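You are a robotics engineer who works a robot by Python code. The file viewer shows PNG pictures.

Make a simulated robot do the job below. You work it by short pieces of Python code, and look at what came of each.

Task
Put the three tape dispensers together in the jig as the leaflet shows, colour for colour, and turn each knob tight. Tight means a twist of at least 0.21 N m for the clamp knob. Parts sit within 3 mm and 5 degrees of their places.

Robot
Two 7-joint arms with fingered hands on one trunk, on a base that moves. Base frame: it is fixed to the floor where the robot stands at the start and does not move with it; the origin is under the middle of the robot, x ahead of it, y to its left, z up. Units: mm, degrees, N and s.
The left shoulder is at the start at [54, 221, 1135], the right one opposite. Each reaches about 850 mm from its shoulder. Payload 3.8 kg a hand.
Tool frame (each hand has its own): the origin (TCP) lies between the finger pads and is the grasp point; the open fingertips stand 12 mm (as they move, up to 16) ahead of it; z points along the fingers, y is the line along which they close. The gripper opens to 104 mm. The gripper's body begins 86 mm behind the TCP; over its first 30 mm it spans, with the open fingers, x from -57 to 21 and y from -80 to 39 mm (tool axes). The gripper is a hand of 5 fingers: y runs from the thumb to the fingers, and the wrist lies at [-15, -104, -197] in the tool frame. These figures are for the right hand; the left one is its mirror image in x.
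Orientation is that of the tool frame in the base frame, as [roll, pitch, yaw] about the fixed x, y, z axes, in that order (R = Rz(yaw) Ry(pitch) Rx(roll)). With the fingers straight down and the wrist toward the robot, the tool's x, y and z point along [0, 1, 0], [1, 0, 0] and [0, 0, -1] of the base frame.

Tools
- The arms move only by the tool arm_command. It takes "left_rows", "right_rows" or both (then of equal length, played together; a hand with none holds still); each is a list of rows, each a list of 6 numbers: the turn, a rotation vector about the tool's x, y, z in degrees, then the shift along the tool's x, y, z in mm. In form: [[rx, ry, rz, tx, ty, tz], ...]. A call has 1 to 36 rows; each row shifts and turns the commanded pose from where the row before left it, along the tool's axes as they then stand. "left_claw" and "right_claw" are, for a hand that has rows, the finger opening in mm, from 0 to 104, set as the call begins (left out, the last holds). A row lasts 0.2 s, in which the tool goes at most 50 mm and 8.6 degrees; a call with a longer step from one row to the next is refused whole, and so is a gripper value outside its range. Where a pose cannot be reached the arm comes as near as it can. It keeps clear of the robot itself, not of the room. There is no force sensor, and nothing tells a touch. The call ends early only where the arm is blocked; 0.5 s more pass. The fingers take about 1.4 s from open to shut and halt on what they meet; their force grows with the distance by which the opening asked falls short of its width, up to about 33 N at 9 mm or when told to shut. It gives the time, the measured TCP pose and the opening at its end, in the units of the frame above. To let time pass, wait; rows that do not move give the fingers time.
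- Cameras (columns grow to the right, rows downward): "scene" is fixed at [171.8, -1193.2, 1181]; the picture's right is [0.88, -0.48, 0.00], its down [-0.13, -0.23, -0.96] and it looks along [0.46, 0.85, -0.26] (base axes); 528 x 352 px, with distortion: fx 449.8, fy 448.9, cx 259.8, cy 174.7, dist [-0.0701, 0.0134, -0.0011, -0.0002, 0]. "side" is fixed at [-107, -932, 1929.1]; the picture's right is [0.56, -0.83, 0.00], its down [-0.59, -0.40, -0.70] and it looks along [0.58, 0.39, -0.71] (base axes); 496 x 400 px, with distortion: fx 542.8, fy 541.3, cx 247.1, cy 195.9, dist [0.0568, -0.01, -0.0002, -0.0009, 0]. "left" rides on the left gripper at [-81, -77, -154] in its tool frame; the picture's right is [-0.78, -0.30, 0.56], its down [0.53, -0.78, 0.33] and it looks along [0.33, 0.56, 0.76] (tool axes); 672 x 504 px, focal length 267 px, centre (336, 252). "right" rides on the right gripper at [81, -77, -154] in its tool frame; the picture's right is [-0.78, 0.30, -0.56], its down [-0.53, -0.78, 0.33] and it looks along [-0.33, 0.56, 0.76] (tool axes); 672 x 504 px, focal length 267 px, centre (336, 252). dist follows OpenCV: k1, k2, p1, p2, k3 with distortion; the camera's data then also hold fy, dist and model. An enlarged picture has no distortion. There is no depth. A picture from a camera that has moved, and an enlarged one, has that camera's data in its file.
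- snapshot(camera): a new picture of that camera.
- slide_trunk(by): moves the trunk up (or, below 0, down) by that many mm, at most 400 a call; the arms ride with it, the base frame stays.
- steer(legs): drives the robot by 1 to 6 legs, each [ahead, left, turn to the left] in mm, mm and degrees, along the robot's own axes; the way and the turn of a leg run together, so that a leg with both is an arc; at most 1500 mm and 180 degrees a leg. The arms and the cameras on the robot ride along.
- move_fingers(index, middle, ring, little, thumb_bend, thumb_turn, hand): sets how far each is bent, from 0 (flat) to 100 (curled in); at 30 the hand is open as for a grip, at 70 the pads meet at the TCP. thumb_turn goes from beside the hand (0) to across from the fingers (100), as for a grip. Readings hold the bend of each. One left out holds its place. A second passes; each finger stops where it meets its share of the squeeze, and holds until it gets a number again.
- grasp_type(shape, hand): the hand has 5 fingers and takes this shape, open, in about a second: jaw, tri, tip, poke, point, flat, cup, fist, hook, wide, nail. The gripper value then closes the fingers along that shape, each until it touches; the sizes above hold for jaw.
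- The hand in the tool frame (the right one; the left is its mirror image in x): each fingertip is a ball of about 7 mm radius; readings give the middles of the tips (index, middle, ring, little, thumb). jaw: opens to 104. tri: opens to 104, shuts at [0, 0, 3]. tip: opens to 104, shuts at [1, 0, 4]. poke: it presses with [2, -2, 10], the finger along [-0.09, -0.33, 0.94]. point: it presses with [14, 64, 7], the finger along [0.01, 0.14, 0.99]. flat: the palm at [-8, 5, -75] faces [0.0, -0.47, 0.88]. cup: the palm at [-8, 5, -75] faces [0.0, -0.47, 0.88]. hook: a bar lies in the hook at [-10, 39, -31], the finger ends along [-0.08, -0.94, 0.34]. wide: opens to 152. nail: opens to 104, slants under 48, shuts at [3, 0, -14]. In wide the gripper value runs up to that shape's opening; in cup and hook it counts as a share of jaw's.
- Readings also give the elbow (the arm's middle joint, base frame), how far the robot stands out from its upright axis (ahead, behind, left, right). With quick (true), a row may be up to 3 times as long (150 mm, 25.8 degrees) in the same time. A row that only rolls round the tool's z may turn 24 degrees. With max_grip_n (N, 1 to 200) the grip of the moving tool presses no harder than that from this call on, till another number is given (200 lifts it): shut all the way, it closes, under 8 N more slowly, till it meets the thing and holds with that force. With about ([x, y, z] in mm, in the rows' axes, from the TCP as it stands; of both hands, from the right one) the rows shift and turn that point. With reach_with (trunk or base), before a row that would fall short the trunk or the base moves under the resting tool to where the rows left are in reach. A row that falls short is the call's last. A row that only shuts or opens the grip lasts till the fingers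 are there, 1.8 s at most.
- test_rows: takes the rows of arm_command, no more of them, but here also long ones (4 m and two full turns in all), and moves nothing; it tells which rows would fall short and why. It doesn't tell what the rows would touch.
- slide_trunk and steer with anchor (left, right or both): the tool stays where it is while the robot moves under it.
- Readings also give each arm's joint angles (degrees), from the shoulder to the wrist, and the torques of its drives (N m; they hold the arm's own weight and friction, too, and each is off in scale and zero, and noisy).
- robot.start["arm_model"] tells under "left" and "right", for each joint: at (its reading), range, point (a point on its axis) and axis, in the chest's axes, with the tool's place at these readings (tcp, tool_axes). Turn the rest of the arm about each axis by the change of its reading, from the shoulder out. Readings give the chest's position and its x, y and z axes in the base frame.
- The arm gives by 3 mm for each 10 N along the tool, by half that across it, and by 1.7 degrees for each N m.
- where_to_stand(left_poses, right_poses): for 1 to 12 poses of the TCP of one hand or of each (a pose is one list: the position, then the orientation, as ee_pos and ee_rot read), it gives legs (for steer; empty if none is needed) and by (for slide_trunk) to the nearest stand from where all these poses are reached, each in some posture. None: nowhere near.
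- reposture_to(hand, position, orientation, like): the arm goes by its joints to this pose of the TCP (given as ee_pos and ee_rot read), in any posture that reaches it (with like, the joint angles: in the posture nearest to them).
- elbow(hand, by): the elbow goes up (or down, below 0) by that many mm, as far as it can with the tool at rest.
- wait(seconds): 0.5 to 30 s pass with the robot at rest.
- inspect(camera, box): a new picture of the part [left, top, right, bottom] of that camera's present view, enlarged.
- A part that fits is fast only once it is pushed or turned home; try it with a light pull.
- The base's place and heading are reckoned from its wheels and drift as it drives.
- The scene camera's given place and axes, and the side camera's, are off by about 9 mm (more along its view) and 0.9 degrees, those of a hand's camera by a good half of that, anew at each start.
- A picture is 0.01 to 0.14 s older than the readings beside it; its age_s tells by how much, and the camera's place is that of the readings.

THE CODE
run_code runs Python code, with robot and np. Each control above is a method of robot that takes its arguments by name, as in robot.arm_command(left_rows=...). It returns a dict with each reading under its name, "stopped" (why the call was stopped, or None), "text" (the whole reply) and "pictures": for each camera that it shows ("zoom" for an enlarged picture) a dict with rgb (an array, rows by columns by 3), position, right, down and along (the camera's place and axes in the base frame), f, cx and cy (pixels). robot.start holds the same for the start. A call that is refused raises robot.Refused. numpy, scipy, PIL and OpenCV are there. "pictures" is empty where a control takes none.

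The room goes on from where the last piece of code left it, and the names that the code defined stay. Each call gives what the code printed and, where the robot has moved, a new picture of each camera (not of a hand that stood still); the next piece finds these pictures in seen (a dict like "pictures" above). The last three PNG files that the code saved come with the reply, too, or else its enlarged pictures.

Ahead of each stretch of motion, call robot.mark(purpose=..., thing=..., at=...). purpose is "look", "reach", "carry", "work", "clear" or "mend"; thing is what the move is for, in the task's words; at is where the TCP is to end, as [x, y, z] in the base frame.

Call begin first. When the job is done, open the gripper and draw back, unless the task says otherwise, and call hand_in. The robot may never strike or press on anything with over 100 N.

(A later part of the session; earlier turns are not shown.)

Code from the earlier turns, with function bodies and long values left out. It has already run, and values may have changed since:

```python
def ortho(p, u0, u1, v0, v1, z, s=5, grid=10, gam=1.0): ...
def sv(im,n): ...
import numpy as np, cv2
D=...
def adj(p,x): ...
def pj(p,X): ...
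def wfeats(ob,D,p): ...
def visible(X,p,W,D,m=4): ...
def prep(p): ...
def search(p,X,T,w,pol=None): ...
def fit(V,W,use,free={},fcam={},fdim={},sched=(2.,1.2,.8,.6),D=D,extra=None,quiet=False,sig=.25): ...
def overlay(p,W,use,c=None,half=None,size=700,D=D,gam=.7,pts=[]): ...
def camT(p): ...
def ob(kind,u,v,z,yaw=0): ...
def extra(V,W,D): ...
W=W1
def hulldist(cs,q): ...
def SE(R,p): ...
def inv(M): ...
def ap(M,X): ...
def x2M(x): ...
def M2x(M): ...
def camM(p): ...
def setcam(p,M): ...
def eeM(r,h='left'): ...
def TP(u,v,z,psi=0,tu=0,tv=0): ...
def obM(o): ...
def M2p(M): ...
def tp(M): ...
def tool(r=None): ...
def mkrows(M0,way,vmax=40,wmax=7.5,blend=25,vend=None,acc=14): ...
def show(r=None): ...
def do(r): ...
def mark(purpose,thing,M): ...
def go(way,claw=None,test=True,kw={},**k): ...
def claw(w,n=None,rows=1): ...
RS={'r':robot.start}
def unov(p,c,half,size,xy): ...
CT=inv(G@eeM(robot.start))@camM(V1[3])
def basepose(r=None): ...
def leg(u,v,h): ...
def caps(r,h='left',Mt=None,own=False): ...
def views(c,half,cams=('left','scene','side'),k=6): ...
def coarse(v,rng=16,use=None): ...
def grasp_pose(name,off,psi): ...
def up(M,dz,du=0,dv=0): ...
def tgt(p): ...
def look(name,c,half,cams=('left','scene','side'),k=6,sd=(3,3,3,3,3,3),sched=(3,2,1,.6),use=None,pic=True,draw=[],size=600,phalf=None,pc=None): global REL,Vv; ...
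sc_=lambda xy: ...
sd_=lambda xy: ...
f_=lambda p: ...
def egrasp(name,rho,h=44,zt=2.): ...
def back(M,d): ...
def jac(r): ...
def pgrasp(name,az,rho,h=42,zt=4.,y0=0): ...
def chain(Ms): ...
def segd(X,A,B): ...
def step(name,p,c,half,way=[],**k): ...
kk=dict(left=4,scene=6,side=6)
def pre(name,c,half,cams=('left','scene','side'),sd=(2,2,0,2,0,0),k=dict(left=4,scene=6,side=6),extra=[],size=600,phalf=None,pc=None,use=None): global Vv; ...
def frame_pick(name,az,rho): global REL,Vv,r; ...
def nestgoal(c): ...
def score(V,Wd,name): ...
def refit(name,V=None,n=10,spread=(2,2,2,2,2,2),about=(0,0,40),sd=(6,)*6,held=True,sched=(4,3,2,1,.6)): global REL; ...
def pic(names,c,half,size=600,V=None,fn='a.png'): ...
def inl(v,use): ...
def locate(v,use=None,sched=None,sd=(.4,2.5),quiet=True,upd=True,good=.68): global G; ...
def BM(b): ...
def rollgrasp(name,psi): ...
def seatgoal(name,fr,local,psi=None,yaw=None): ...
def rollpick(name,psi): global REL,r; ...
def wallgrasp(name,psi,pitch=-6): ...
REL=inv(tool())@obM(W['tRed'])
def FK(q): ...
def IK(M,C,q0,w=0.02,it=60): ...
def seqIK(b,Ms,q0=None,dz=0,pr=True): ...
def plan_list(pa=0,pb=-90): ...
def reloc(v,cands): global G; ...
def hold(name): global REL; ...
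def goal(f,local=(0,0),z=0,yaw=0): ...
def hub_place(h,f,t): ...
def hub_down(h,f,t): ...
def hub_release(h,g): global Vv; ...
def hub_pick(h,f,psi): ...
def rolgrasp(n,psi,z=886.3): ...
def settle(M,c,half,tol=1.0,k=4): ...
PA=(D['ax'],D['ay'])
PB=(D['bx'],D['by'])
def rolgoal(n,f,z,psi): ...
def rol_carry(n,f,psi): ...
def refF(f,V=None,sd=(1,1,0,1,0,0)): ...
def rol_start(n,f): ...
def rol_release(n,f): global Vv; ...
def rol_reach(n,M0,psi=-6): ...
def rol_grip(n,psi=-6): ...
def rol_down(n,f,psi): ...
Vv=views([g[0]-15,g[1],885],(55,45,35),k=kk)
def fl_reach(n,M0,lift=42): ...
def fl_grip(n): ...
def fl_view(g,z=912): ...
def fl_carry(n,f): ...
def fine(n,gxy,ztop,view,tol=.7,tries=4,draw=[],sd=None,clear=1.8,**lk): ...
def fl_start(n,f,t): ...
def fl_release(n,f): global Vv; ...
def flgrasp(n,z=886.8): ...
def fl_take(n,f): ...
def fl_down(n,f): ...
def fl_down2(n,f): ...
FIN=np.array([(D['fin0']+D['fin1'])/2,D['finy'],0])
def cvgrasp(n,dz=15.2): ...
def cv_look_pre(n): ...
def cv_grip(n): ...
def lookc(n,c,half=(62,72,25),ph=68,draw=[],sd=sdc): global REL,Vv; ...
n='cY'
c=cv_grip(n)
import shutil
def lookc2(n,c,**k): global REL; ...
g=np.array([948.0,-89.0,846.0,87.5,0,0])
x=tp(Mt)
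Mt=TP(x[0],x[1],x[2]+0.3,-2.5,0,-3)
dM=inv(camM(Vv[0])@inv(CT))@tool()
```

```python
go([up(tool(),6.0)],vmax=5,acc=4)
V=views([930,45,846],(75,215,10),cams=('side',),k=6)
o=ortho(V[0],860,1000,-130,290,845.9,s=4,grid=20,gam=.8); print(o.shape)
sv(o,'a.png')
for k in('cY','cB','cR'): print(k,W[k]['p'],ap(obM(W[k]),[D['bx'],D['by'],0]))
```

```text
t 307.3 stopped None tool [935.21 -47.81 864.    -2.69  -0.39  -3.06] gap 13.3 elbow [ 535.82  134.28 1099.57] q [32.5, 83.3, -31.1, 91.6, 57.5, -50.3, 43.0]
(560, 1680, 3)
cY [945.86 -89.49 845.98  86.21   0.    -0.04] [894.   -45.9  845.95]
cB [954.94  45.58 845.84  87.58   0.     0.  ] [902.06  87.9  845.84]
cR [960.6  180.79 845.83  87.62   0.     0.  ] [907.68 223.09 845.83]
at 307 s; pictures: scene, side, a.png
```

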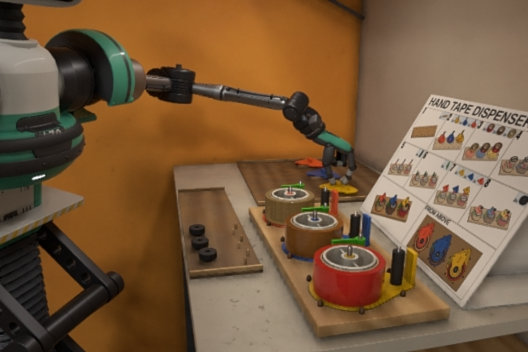

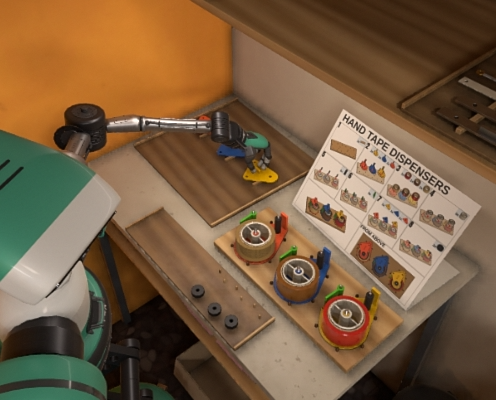

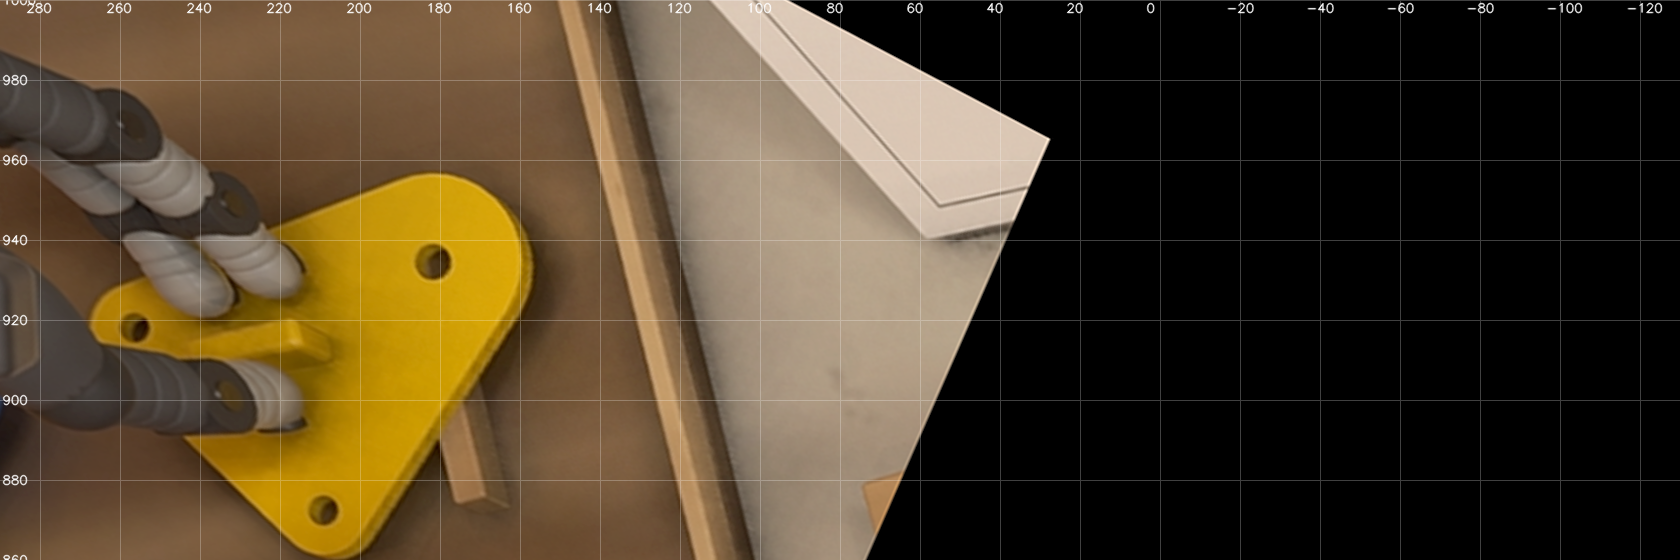

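```python
def orth(p,u0,u1,v0,v1,z,s=4,grid=20,gam=.8):
    vv,uu=np.meshgrid(v1-np.arange(int((v1-v0)*s))/s,u1-np.arange(int((u1-u0)*s))/s)
    q=pj(p,np.c_[uu.ravel(),vv.ravel(),np.full(uu.size,z)]).astype(np.float32)-.5
    o=cv2.remap(p['rgb'],q[:,0].reshape(uu.shape),q[:,1].reshape(uu.shape),cv2.INTER_CUBIC); o=(255*(o/255.)**gam).astype(np.uint8)
    if grid:
        g=o.copy()
        for u in np.arange(np.ceil(u0/grid)*grid,u1,grid): y=int((u1-u)*s); cv2.line(g,(0,y),(o.shape[1],y),(255,255,255),1); cv2.putText(o,'%d'%u,(2,y-2),0,.4,(255,255,255))
        for v in np.arange(np.ceil(v0/grid)*grid,v1,grid): x=int((v1-v)*s); cv2.line(g,(x,0),(x,o.shape[0]),(255,255,255),1); cv2.putText(o,'%d'%v,(x+2,12),0,.4,(255,255,255))
        o=cv2.addWeighted(o,.8,g,.2,0)
    return o
sv(orth(V[0],860,1000,-130,290,845.9),'a.png')
```

```text
at 307 s; pictures: a.png
```

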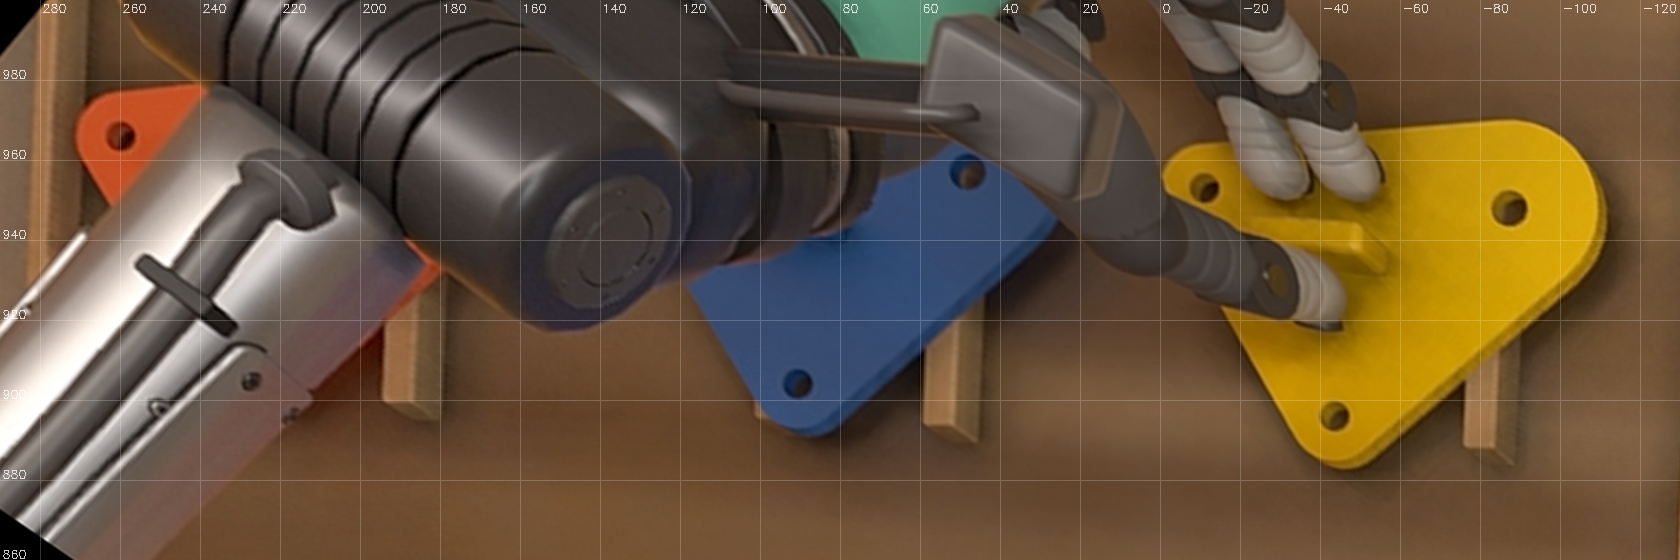

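```python
phi=np.degrees(np.arcsin((D['cv_R']-D['cv_r'])/D['ax'])); nn_=np.array([np.sin(np.radians(phi)),-np.cos(np.radians(phi))]); tt_=np.array([-nn_[1],nn_[0]])
far=-nn_@np.array(PB)+D['cv_r']; EG=tt_*(tt_@np.array(PB))+nn_*(D['cv_R']-far)/2; print(phi,EG,'span',D['cv_R']+far)
def egrip(n,z=850.4):
    o=W[n]['p']; c=ap(obM(W[n]),[EG[0],EG[1],0]); return TP(c[0],c[1],z,o[3]-90+phi)@SE(np.eye(3),[0,0.8,0])
Mg=egrip(n); print(tp(Mg),chain([up(Mg,22),Mg]))
mark('mend','yellow cover',Mg)
rows=mkrows(tool(),[up(tool(),7),up(Mg,21)],vmax=8,acc=5,blend=3); print(len(rows))
do(robot.arm_command(left_rows=rows+[[0]*6]*max(0,6-len(rows)),left_claw=96,max_grip_n=10))
c=ap(obM(W[n]),[EG[0],EG[1],0])
v=views(c+[0,0,6],(66,72,22),cams=('left',),k=4)[0]; locate(v); print(RS['r']['left_fingertips'])
go([up(Mg,11),Mg],vmax=8,acc=4,blend=3)
hold(n); lookc2(n,c+[0,0,4],half=(68,72,22),ph=66); print(RS['r']['left_joint torques'],'want',tp(Mg))
```

```text
8.309931889081843 [44.34 25.31] span 81.46945292986173
[924.34 -43.51 850.4    4.52   0.     0.  ] every row is in reach
4
t 308.8 stopped None tool [923.49 -43.83 871.78   4.4    0.27  -0.34] gap 94.1 elbow [ 538.55  133.8  1101.17] q [33.7, 83.2, -30.4, 93.6, 55.2, -58.5, 50.4]
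located: inl 0.91 n 137 tries 1 tool [923.09 -42.8  871.21   4.6    0.32  -0.4 ] minus read [-0.4   1.03 -0.58  0.2   0.05 -0.06]
[[-9.0, 55.2, 3.9], [9.7, 55.2, 4.4], [24.8, -6.4, -56.7], [36.2, -7.6, -61.5], [0.3, -56.7, 3.5]]
t 310.5 stopped None tool [925.3  -43.12 851.11   4.7    0.1   -0.12] gap 94.1 elbow [ 539.97  126.56 1088.95] q [32.9, 81.3, -31.1, 91.8, 53.9, -56.8, 50.4]
 view 0 left n 124 inl 0.84 med 0.07
 view 1 scene n 118 inl 0.89 med 0.04
 view 2 side n 96 inl 0.85 med 0.04
  cY [945.82 -89.37 845.79  86.26   0.03  -0.04] sd [0.13 0.17 0.11 0.16 0.1  0.11]
  cam 0 [-0.01  0.03  0.03  0.57  0.28 -0.65] sd [0.13 0.13 0.12 0.44 0.46 0.37]
moved in hand [-0.03 -0.03  0.09  0.8  -0.69 -0.21] tool [924.55 -43.74 851.13   4.67   0.09  -0.08] score 0.7986227900161939
fin in tool [-4.25  7.29 -8.23] [[-9.0, 55.2, 3.9], [7.7, 55.2, 4.2], [24.8, -6.4, -56.7], [36.2, -7.6, -61.5], [0.3, -56.7, 3.5]]
[6.2, 11.14, 7.43, 0.15, -0.39, 0.11, -0.08] want [924.34 -43.51 850.4    4.52   0.     0.  ]
at 311 s; pictures: scene, left, side, a.png
```

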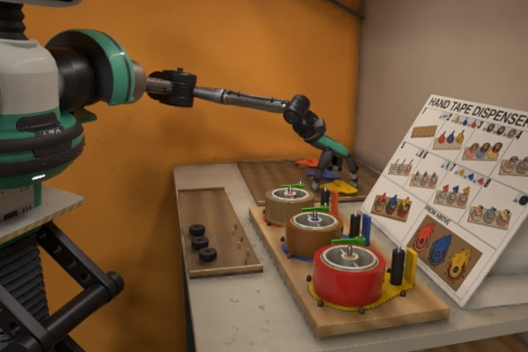

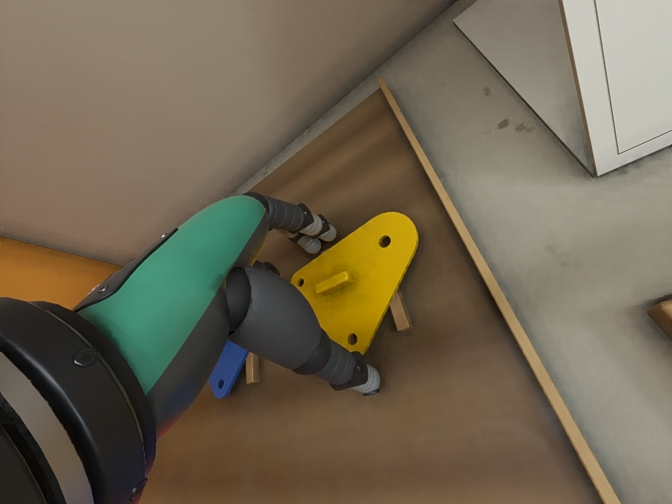

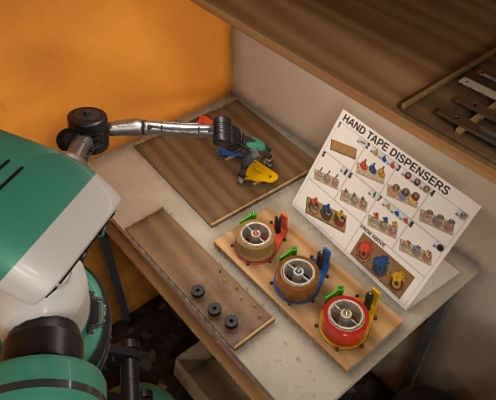

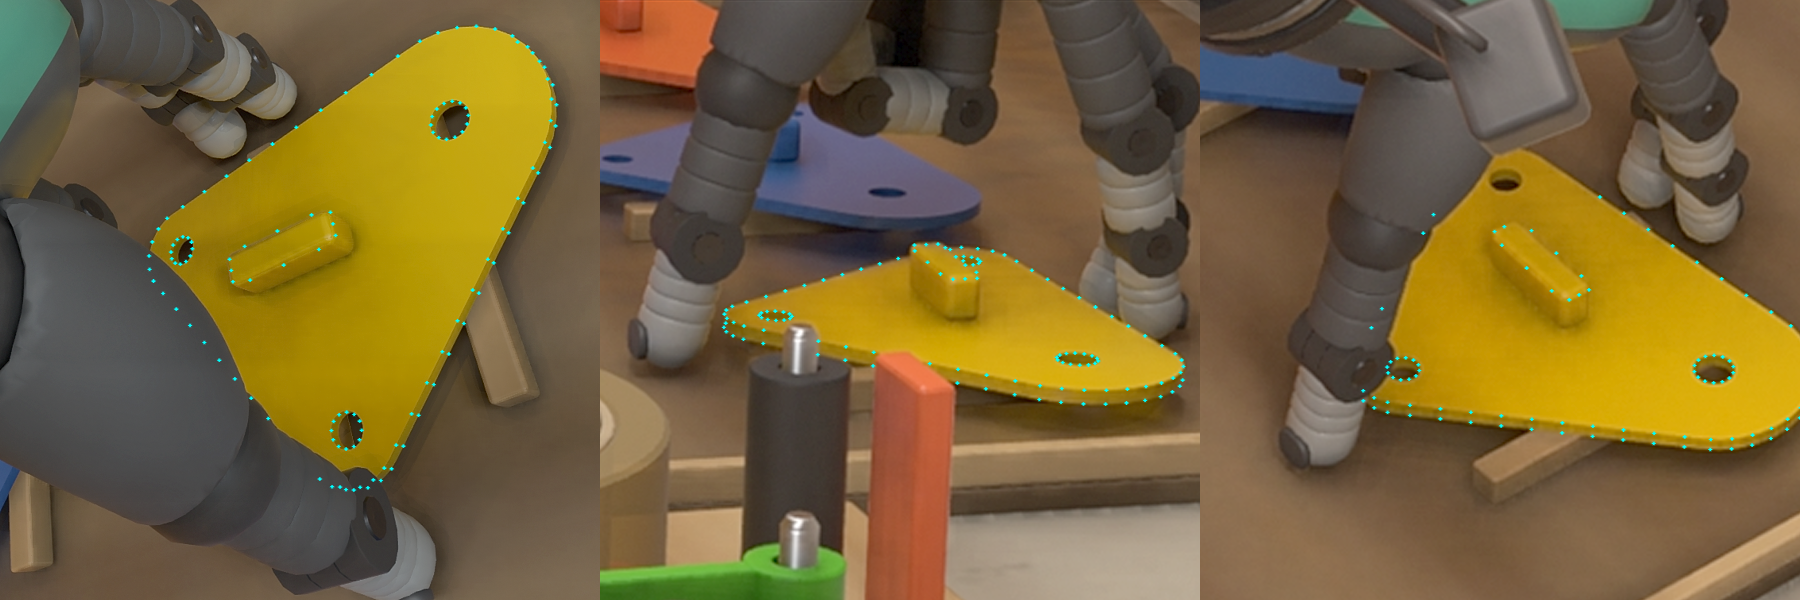

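```python
claw(68,8,rows=2)
lookc2(n,c+[0,0,4],half=(68,72,22),ph=66); shutil.copy('a.png','b.png'); f0=ap(REL,[EG[0],EG[1],1.5]); print('plate mid in tool',f0)
go([up(tool(),16)],vmax=10,acc=4)
lookc2(n,c+[0,0,18],half=(68,72,22),ph=66); print('plate mid in tool',ap(REL,[EG[0],EG[1],1.5]))
```

```text
t 312.0 stopped None tool [926.13 -43.82 850.61   4.7    0.21  -0.21] gap 74.5 elbow [ 539.97  126.56 1088.95] q [32.8, 81.3, -31.1, 91.8, 53.7, -56.7, 50.5]
 view 0 left n 104 inl 0.82 med 0.13
 view 1 scene n 108 inl 0.60 med 0.21
 view 2 side n 80 inl 0.82 med 0.13
  cY [949.03 -89.91 845.87  84.26   1.63  -1.69] sd [0.15 0.2  0.13 0.21 0.16 0.21]
  cam 0 [-0.02  0.01  0.07 -0.57  0.47  0.41] sd [0.14 0.13 0.13 0.46 0.47 0.47]
moved in hand [-1.44 -1.59 -1.99 -1.22 -1.81  0.83] tool [926.03 -42.95 850.46   4.66   0.24  -0.17] score 0.6202767420908377
 view 0 left n 103 inl 0.93 med 0.07
 view 1 scene n 109 inl 0.86 med 0.04
 view 2 side n 78 inl 0.92 med 0.03
  cY [948.75 -90.04 846.22  85.16   2.99  -1.23] sd [0.13 0.17 0.11 0.16 0.1  0.14]
  cam 0 [-0.03 -0.02 -0.   -0.43  0.62 -0.24] sd [0.13 0.13 0.12 0.44 0.46 0.38]
moved in hand [ 0.07 -0.11  0.08  0.01 -0.01 -0.01] tool [925.52 -43.19 850.84   4.73   0.23  -0.2 ] score 0.8473964286386227
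fin in tool [ -6.14   9.64 -10.84] [[-9.1, 45.5, 2.4], [8.2, 45.7, 3.6], [25.3, -6.5, -61.1], [35.8, -7.1, -66.4], [1.2, -43.5, 2.9]]
plate mid in tool [-0.8   1.65  1.17]
t 313.3 stopped None tool [926.66 -41.79 866.11   4.7   -0.02   0.07] gap 72.5 elbow [ 539.02  129.83 1094.35] q [34.1, 81.6, -30.2, 92.0, 55.2, -58.8, 49.1]
 view 0 left n 109 inl 0.32 med 0.14
 view 1 scene n 115 inl 0.28 med 0.26
 view 2 side n 91 inl 0.19 med 0.46
  cY [948.87 -91.14 862.6   83.86   2.15  -1.84] sd [0.36 0.45 0.33 0.31 0.28 0.3 ]
  cam 0 [-0.01  0.02 -0.03  0.55  0.16  0.12] sd [0.14 0.14 0.14 0.52 0.5  0.68]
moved in hand [-0.94  0.48 -1.26 -2.1   0.55  1.62] tool [926.41 -42.15 865.61   4.72  -0.05   0.08] score 0.17880974280035936
 view 0 left n 108 inl 0.40 med 0.20
 view 1 scene n 119 inl 0.30 med 0.30
 view 2 side n 90 inl 0.24 med 0.33
  cY [946.2  -94.06 863.93  81.84   7.33  -6.9 ] sd [0.31 0.37 0.3  0.27 0.24 0.3 ]
  cam 0 [-0.01  0.05 -0.03  1.16  0.15 -0.65] sd [0.14 0.14 0.14 0.49 0.48 0.64]
moved in hand [-1.72 -3.27  1.02  0.63 -0.4  -0.03] tool [925.87 -43.02 865.81   4.71  -0.07   0.09] score 0.2353870820440056
fin in tool [-10.77   7.19 -15.69] [[-10.1, 46.0, 4.7], [7.9, 43.6, 4.0], [25.0, -3.9, -65.6], [37.3, -6.7, -70.3], [1.2, -43.5, 2.9]]
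plate mid in tool [-4.07  0.83 -3.39]
at 313 s; pictures: scene, left, side, b.png, a.png
```

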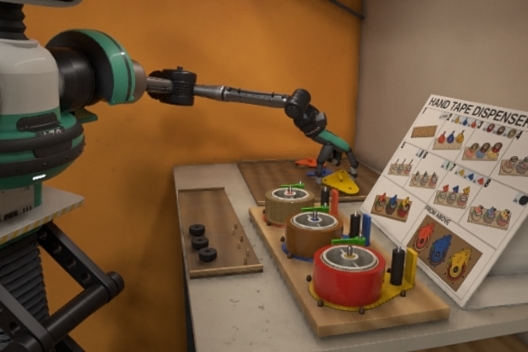

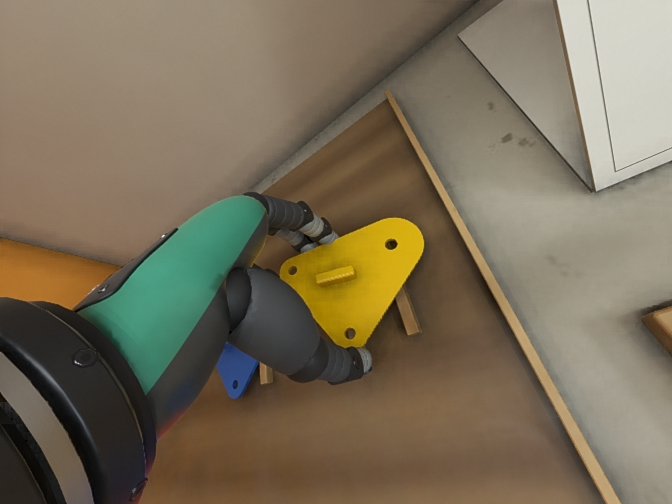

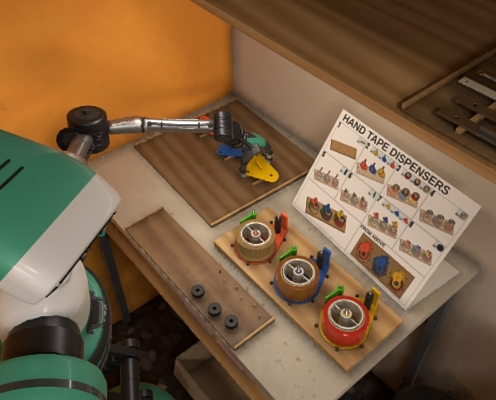

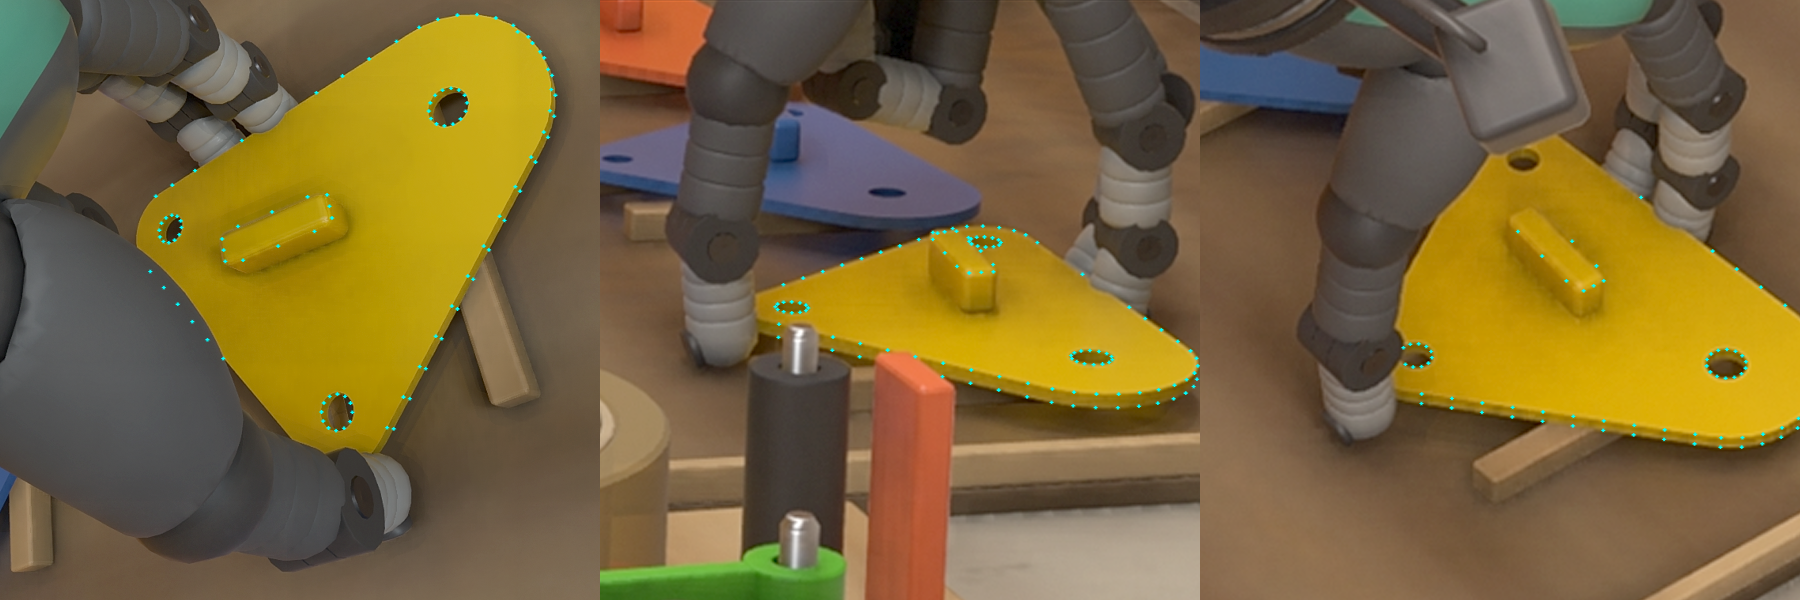

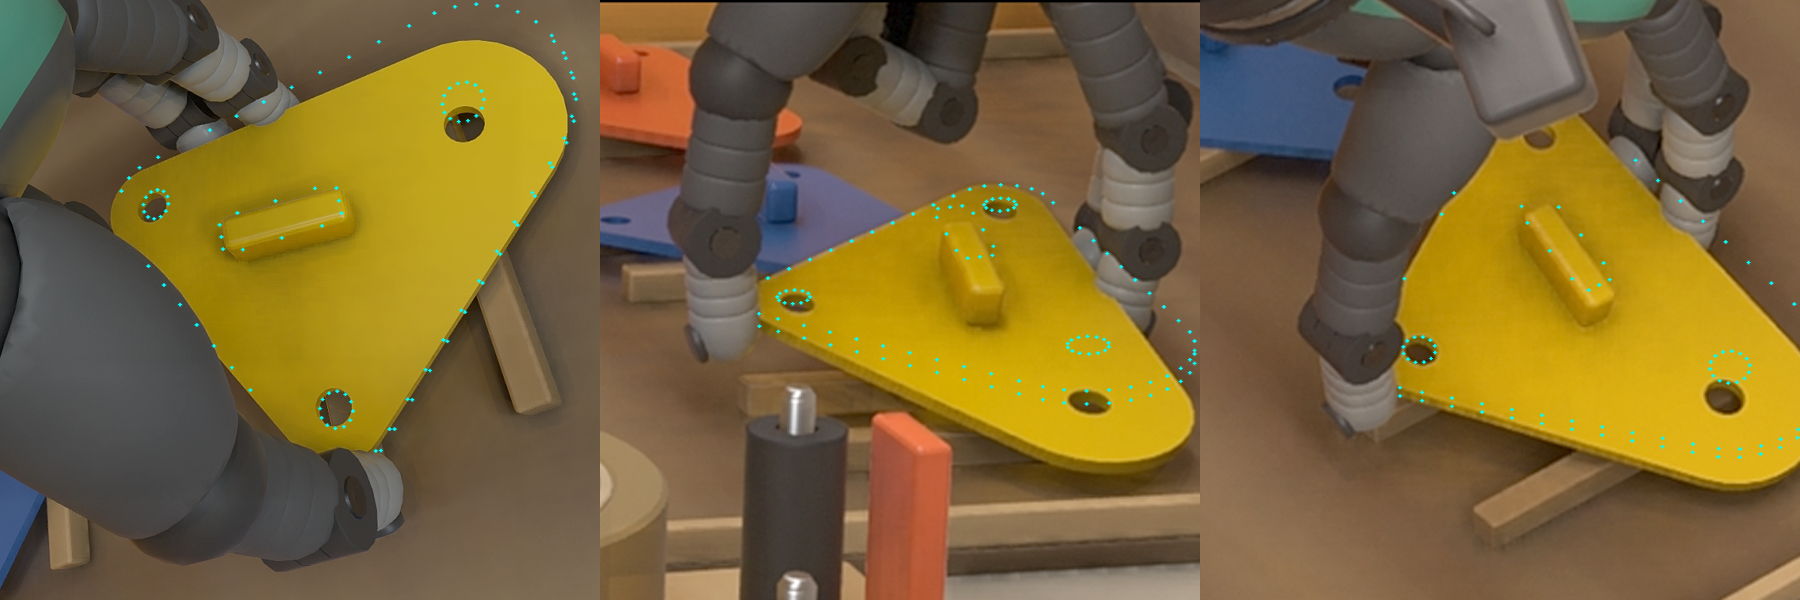

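```python
mark('mend','yellow cover',Mg)
go([up(tool(),-14.5)],vmax=8,acc=4)
claw(95)
W[n]['p']=np.array([948,-90,845.9,85,0,0.]); hold(n)
s=lookc2(n,c+[0,0,4],half=(68,72,22),ph=66,sd=(5,5,1,5,1,1))
```

```text
t 314.5 stopped None tool [924.89 -43.13 853.11   4.7   -0.01  -0.03] gap 74.4 elbow [ 535.39  129.83 1091.34] q [32.8, 81.4, -30.9, 91.9, 54.2, -57.0, 50.3]
t 316.0 stopped None tool [924.84 -42.21 851.81   4.6   -0.02   0.07] gap 95.5 elbow [ 536.91  129.22 1092.44] q [32.8, 81.3, -30.9, 91.8, 54.2, -57.1, 50.2]
 view 0 left n 126 inl 0.89 med 0.06
 view 1 scene n 116 inl 0.91 med 0.05
 view 2 side n 107 inl 0.85 med 0.04
  cY [948.57 -89.67 845.83  87.94  -0.    -0.03] sd [0.13 0.16 0.11 0.16 0.1  0.11]
  cam 0 [-0.02  0.05  0.02  0.88  0.25 -0.18] sd [0.13 0.13 0.12 0.43 0.46 0.34]
moved in hand [-0.08 -0.02  2.96  1.18 -1.09  0.47] tool [924.24 -42.95 851.28   4.58  -0.04   0.12] score 0.8094438396944684
fin in tool [-5.9   8.99 -8.12] [[-8.9, 55.1, 4.3], [7.2, 56.1, 3.9], [25.6, -6.0, -57.0], [35.8, -8.4, -63.6], [-0.1, -55.6, 2.3]]
at 316 s; pictures: scene, left, side, a.png
```

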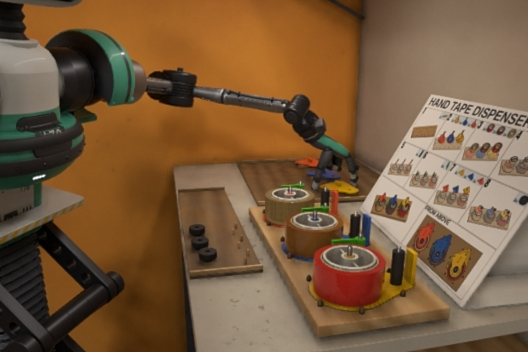

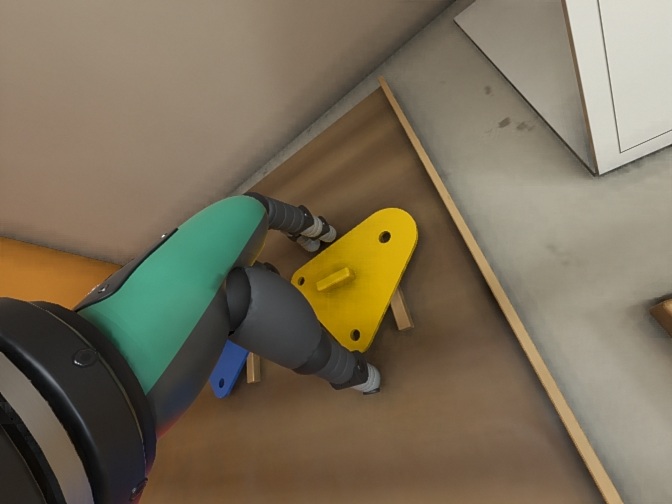

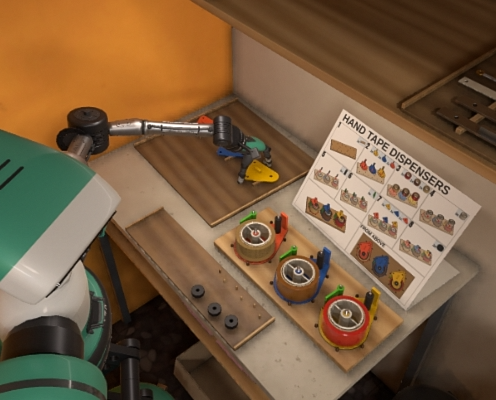

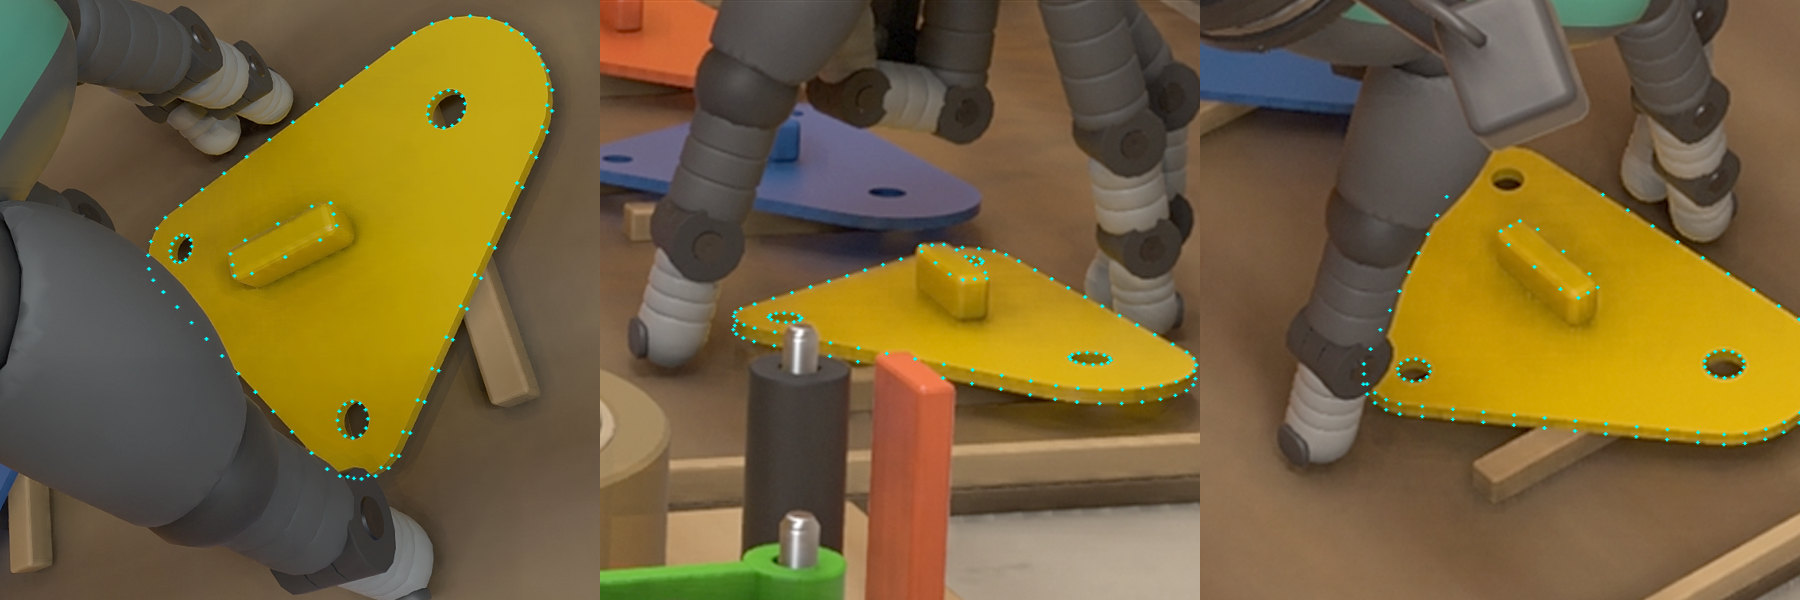

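```python
def cvgrasp(n,dz=15.4):
    o=W[n]['p']; c=ap(obM(W[n]),FIN+[-0.5,-1.3,dz]); return TP(c[0],c[1],c[2],o[3]-90,0,-1.0)
def cv_pinch(n):
    """from a hover over the fin: nails lightly onto the plate, then a full, light pinch"""
    Mg=cvgrasp(n); c=ap(obM(W[n]),FIN)
    v=views(c+[-5,0,8],(62,72,22),cams=('left',),k=4)[0]; locate(v); t0=RS['r']['left_joint torques']
    go([up(Mg,5),Mg],vmax=6,acc=3,blend=2)
    v=views(c+[-5,0,8],(62,72,22),cams=('left',),k=4)[0]; locate(v); print('off',Mg[:3,3]-tool()[:3,3],t0,RS['r']['left_joint torques'])
    if tool()[2,3]-W[n]['p'][2]>17.4: go([up(tool(),-1.8)],vmax=3,acc=3)
    claw(0,6,rows=4); hold(n)
    s=lookc2(n,c+[-5,0,8],ph=36); print(RS['r']['left_joint torques']); return s
Mg=cvgrasp(n); mark('mend','yellow cover',Mg)
go([up(tool(),16)],vmax=12,acc=6)
rows=mkrows(tool(),[up(Mg,11)],vmax=4,acc=3); print(len(rows))
do(robot.arm_command(left_rows=rows+[[0]*6]*max(0,5-len(rows)),left_claw=18))
cv_pinch(n)
```

```text
t 317.1 stopped None tool [922.92 -43.27 866.91   4.6    0.08   0.08] gap 94.7 elbow [ 538.11  132.27 1098.25] q [33.5, 82.4, -30.0, 92.8, 55.6, -58.7, 49.6]
5
t 318.6 stopped None tool [937.9  -48.46 872.14  -1.9   -0.02  -0.83] gap 23.3 elbow [ 540.54  127.13 1087.05] q [35.1, 80.3, -29.4, 89.4, 58.6, -55.7, 39.2]
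located: inl 0.96 n 106 tries 1 tool [936.88 -49.05 871.52  -2.02  -0.06  -0.71] minus read [-1.02 -0.59 -0.62 -0.12 -0.03  0.12]
t 319.7 stopped None tool [934.53 -47.33 861.52  -2.12  -0.17  -1.1 ] gap 17.7 elbow [ 538.93  129.88 1092.69] q [33.7, 80.7, -29.8, 89.6, 57.9, -53.7, 40.5]
located: inl 0.92 n 111 tries 1 tool [934.84 -46.94 862.89  -2.07  -0.14  -1.13] minus read [ 0.31  0.39  1.37  0.05  0.03 -0.03]
off [ 0.13 -1.72 -1.67] [8.06, 11.91, 9.06, 0.88, -0.45, 0.6, -0.08] [6.5, 10.6, 7.71, 0.53, -0.31, 0.46, -0.06]
t 321.4 stopped None tool [935.46 -47.28 862.59  -2.07  -0.25  -1.43] gap 5.1 elbow [ 538.98  129.82 1093.97] q [33.7, 80.7, -29.8, 89.6, 57.8, -53.6, 40.6]
 view 0 left n 97 inl 0.89 med 0.06
 view 1 scene n 95 inl 0.89 med 0.03
 view 2 side n 101 inl 0.90 med 0.04
  cY [952.35 -90.54 845.95  88.14  -0.02   0.03] sd [0.13 0.15 0.11 0.18 0.14 0.14]
  cam 0 [ 0.04  0.02  0.    0.34 -0.75 -0.04] sd [0.14 0.13 0.12 0.46 0.49 0.37]
moved in hand [ 0.08 -0.    0.23  0.07 -3.28  0.  ] tool [935.97 -48.08 862.68  -2.1   -0.27  -1.44] score 0.8480666835934519
fin in tool [-0.88  1.31  3.22] [[-7.0, 10.2, 3.8], [9.3, 9.4, 4.2], [25.4, -7.1, -60.5], [36.3, -6.4, -65.9], [0.2, -8.2, 2.8]]
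[6.55, 10.94, 7.65, 0.76, -0.22, 0.18, -0.13]
at 321 s; pictures: scene, left, side, a.png
```

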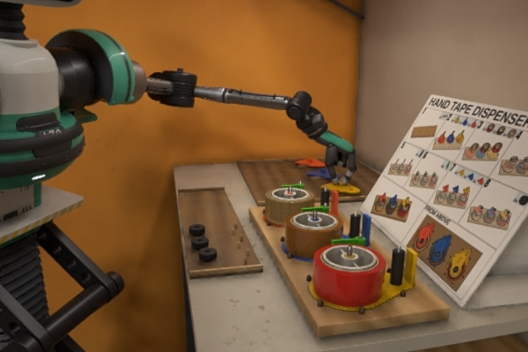

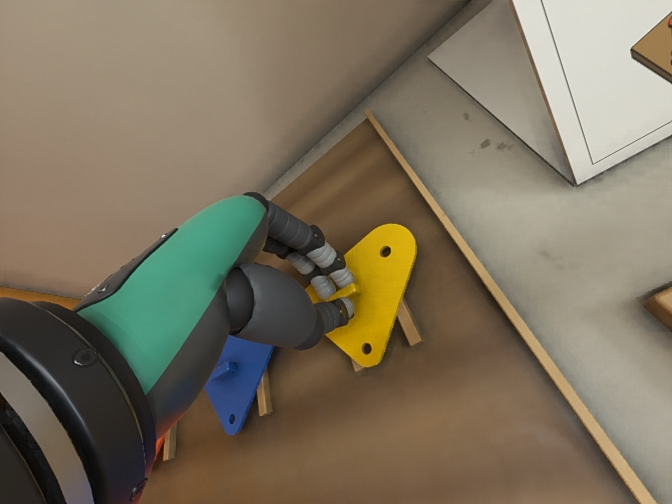

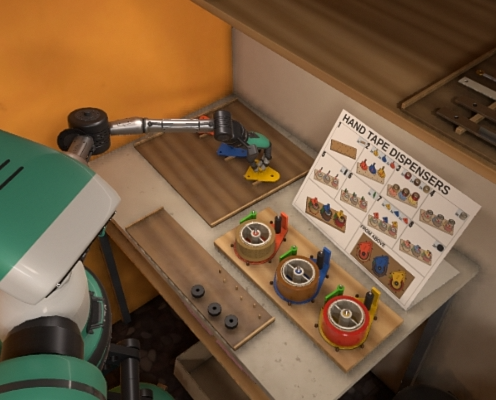

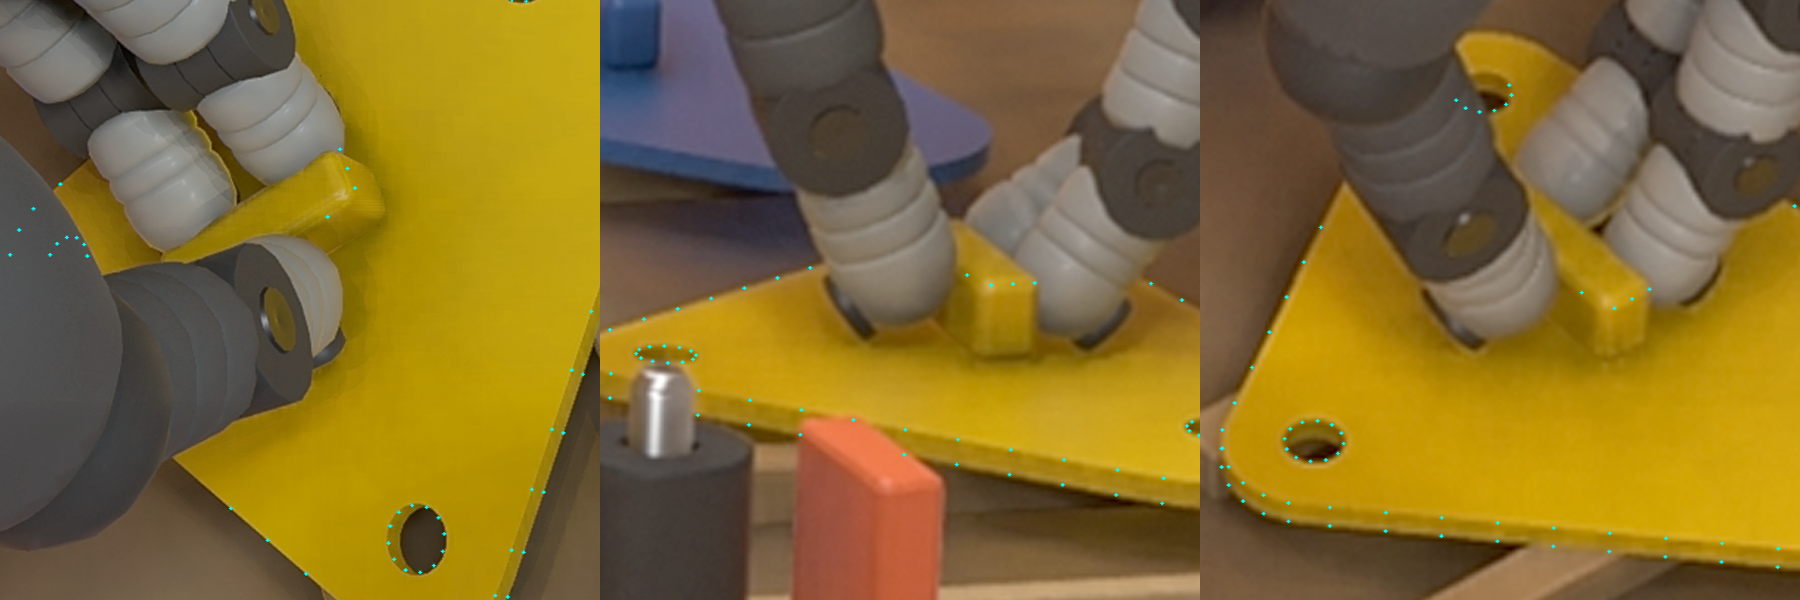

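```python
def cv_view(f,z=925):
    c=ap(obM(W[f]),[36,16,0]); c[2]=z; return (c,(66,58,26)),dict(pc=c,phalf=66)
def cv_look(n,f,z=925,sd=(3,3,3,3,3,3)):
    view,lk=cv_view(f,z); look(n,*view,k=kk,sd=sd,draw=[f],**lk); s=score(Vv,W,n)
    if s<.6:
        refit(n,n=8,spread=(2,2,2,2,2,2),about=tuple(FIN+[0,0,12]),sd=(4,4,4,4,4,4)); s=score(Vv,W,n); pic([n,f],lk['pc'],66)
    print('score',s,'fin in tool',ap(REL,FIN+[0,0,D['finh']])); return s
def holes(n,f):
    A=ap(obM(W[n]),[[0,0,0],[*PA,0],[*PB,0]]); B=ap(obM(W[f]),[[0,0,D['stud_h']],[*PA,D['pin_h']],[*PB,D['pin_h']]]); print('holes minus tips\n',A-B); return A-B
def cv_carry(n,f):
    p=W[n]['p'].copy(); g=goal(f,z=928)
    w1=p.copy(); w1[2]=936; w1[3]-=3
    w2=g.copy(); w2[2]=942
    mark('carry',{'cY':'yellow','cB':'blue','cR':'red'}[n]+' cover',tgt(goal(f,z=907.5)))
    go([tgt(w1),tgt(w2),tgt(g)],vmax=48,wmax=8,acc=15,blend=26)
    cv_look(n,f); holes(n,f)
cv_carry('cY','fY')
```

```text
t 325.7 stopped None tool [ 782.01 -546.35  944.27  -91.36   -1.38    0.7 ] gap 5.2 elbow [ 623.12 -178.22 1049.9 ] q [76.4, 16.4, -45.7, 62.3, 71.4, -76.3, -30.2]
located: inl 0.72 n 302 tries 1 tool [ 782.14 -546.49  944.2   -91.29   -1.54    0.91] minus read [ 0.13 -0.14 -0.07  0.07 -0.16  0.21]
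 view 0 left n 94 inl 0.89 med 0.10
 view 1 scene n 114 inl 0.96 med 0.06
 view 2 side n 104 inl 0.85 med 0.13
  cY [ 740.14 -562.64  925.86   -1.52    1.23   -1.19] sd [0.07 0.08 0.08 0.11 0.12 0.1 ]
moved in hand [ 1.34 -1.84 -0.45  0.43  0.85 -2.12]
score 0.7891469036104727 fin in tool [-0.79  1.11  3.65]
holes minus tips
 [[-2.49  0.49  4.04]
 [-2.51 -0.   12.85]
 [-2.18  0.21 13.33]]
at 326 s; pictures: scene, left, side, a.png
```

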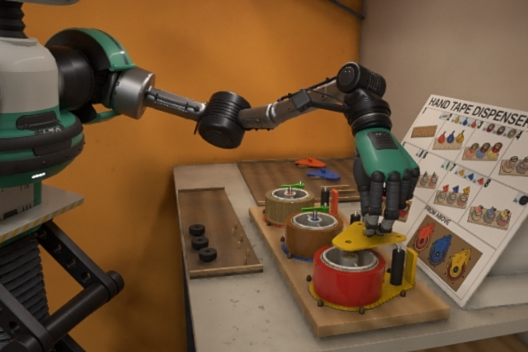

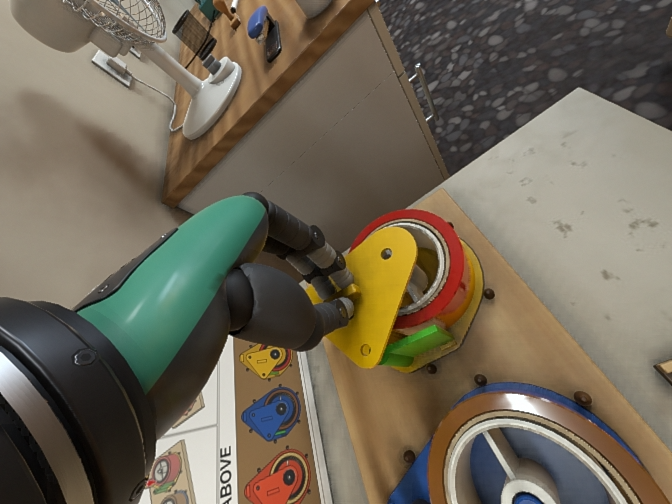

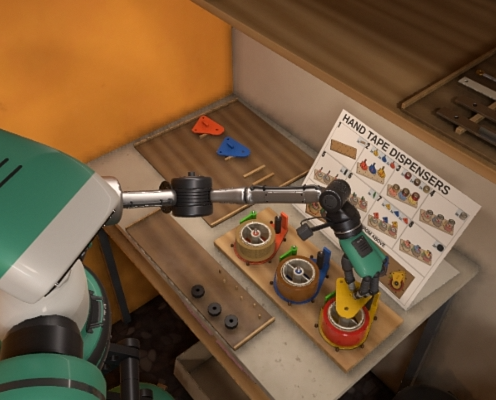

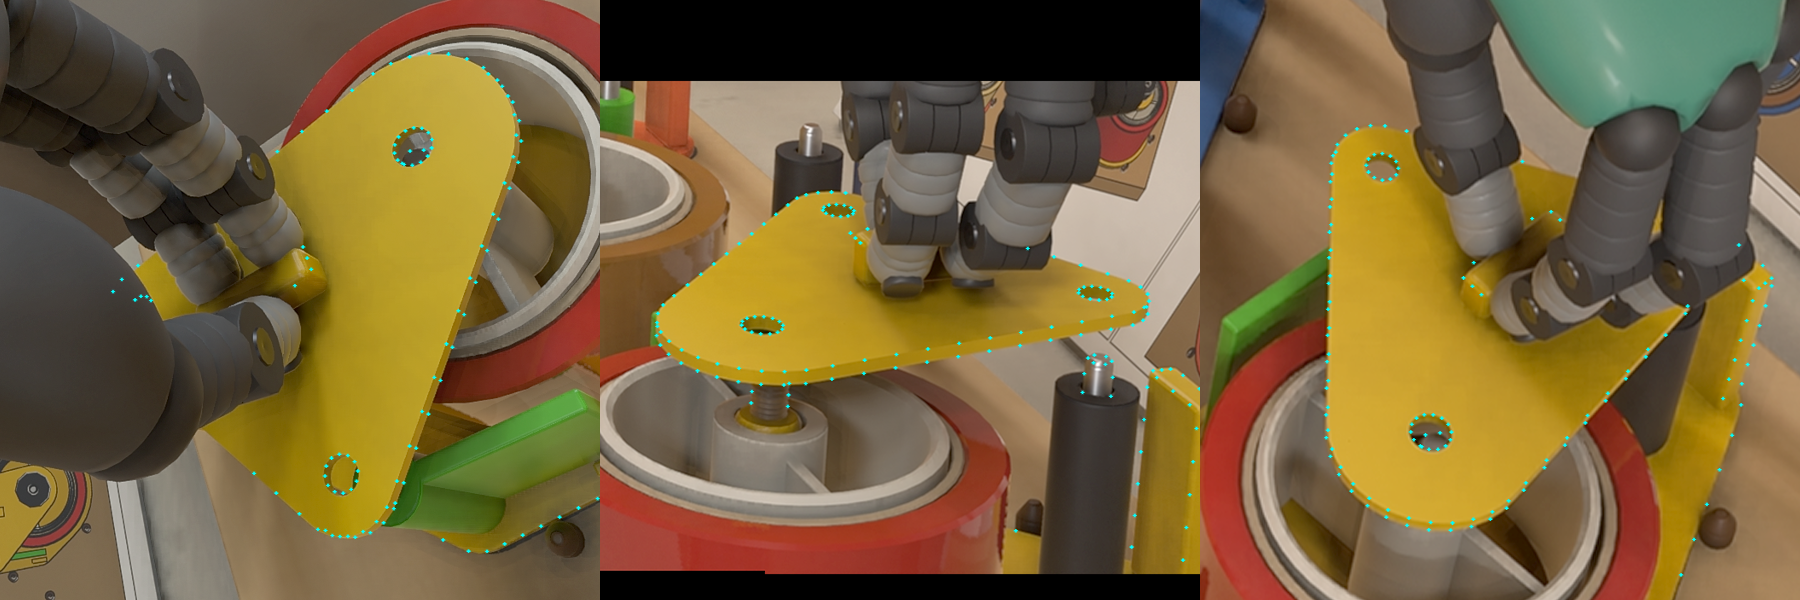

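```python
def cv_stud(n,f):
    refF(f)
    for i in range(4):
        e=holes(n,f); d=-e[0,:2]; gap=e[0,2]; m=np.linalg.norm(d)
        if m<.75 and gap<4.2: break
        dz=min(0,1.8-gap)*(.65 if i==0 else 1)
        go([up(tool(),dz,*(d*(.85 if i==0 and m>1.3 else 1)))],vmax=5,acc=3); assert cv_look(n,f)>.55
    else: raise Exception('not aligned')
    e=holes(n,f); dz=2.2-min(e[1,2],e[2,2]); t0=RS['r']['left_joint torques'][0]
    go([up(tool(),dz,*(-e[0,:2]*.6))],vmax=4,acc=2); cv_look(n,f,918); e=holes(n,f); print('dtorque',RS['r']['left_joint torques'][0]-t0)
    return e
e=cv_stud('cY','fY')
```

```text
view 0 left n 33 inl 0.91 med 0.11
 view 1 scene n 44 inl 0.77 med 0.16
 view 2 side n 45 inl 0.80 med 0.11
  fY [ 742.65 -563.21  853.16   -0.96    0.      0.  ] sd [0.11 0.12 0.13]
holes minus tips
 [[-2.51  0.57  4.04]
 [-2.54 -0.19 12.85]
 [-2.    0.14 13.33]]
t 326.4 stopped None tool [ 783.12 -546.31  941.5   -91.39   -1.54    0.91] gap 5.2 elbow [ 624.83 -176.33 1045.16] q [76.5, 16.1, -45.7, 61.3, 71.4, -76.1, -30.9]
located: inl 0.71 n 313 tries 1 tool [ 784.61 -546.58  942.24  -91.28   -1.44    0.94] minus read [ 1.49 -0.27  0.74  0.12  0.11  0.02]
 view 0 left n 96 inl 0.75 med 0.13
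 view 1 scene n 113 inl 0.97 med 0.06
 view 2 side n 102 inl 0.83 med 0.15
  cY [ 742.46 -562.53  924.57   -1.5     1.24   -1.2 ] sd [0.08 0.08 0.08 0.11 0.13 0.11]
moved in hand [-0.1  -0.04  0.01 -0.14  0.2   0.69]
score 0.7578247058910684 fin in tool [-0.96  0.92  2.95]
holes minus tips
 [[-0.19  0.69  2.75]
 [-0.22 -0.05 11.57]
 [ 0.29  0.27 12.06]]
holes minus tips
 [[-0.19  0.69  2.75]
 [-0.22 -0.05 11.57]
 [ 0.29  0.27 12.06]]
t 327.6 stopped None tool [ 785.72 -548.76  934.24  -91.28   -1.44    0.94] gap 5.2 elbow [ 622.29 -178.9  1047.19] q [75.8, 15.8, -45.8, 60.7, 71.2, -75.2, -31.5]
located: inl 0.71 n 325 tries 1 tool [ 785.53 -548.21  933.62  -91.26   -1.57    0.91] minus read [-0.2   0.55 -0.62  0.02 -0.13 -0.03]
 view 0 left n 92 inl 0.91 med 0.14
 view 1 scene n 107 inl 0.95 med 0.06
 view 2 side n 97 inl 0.78 med 0.12
  cY [ 743.41 -563.84  916.31   -2.14    0.87   -0.15] sd [0.07 0.08 0.08 0.11 0.13 0.1 ]
moved in hand [-0.28  1.06 -0.67  0.02  0.39  0.34]
score 0.7741933531940456 fin in tool [-0.49  0.93  3.44]
holes minus tips
 [[ 0.76 -0.62 -5.51]
 [ 0.72 -2.2   1.92]
 [ 1.87 -1.49  2.68]]
dtorque -0.6499999999999986
at 328 s; pictures: scene, left, side, a.png
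```

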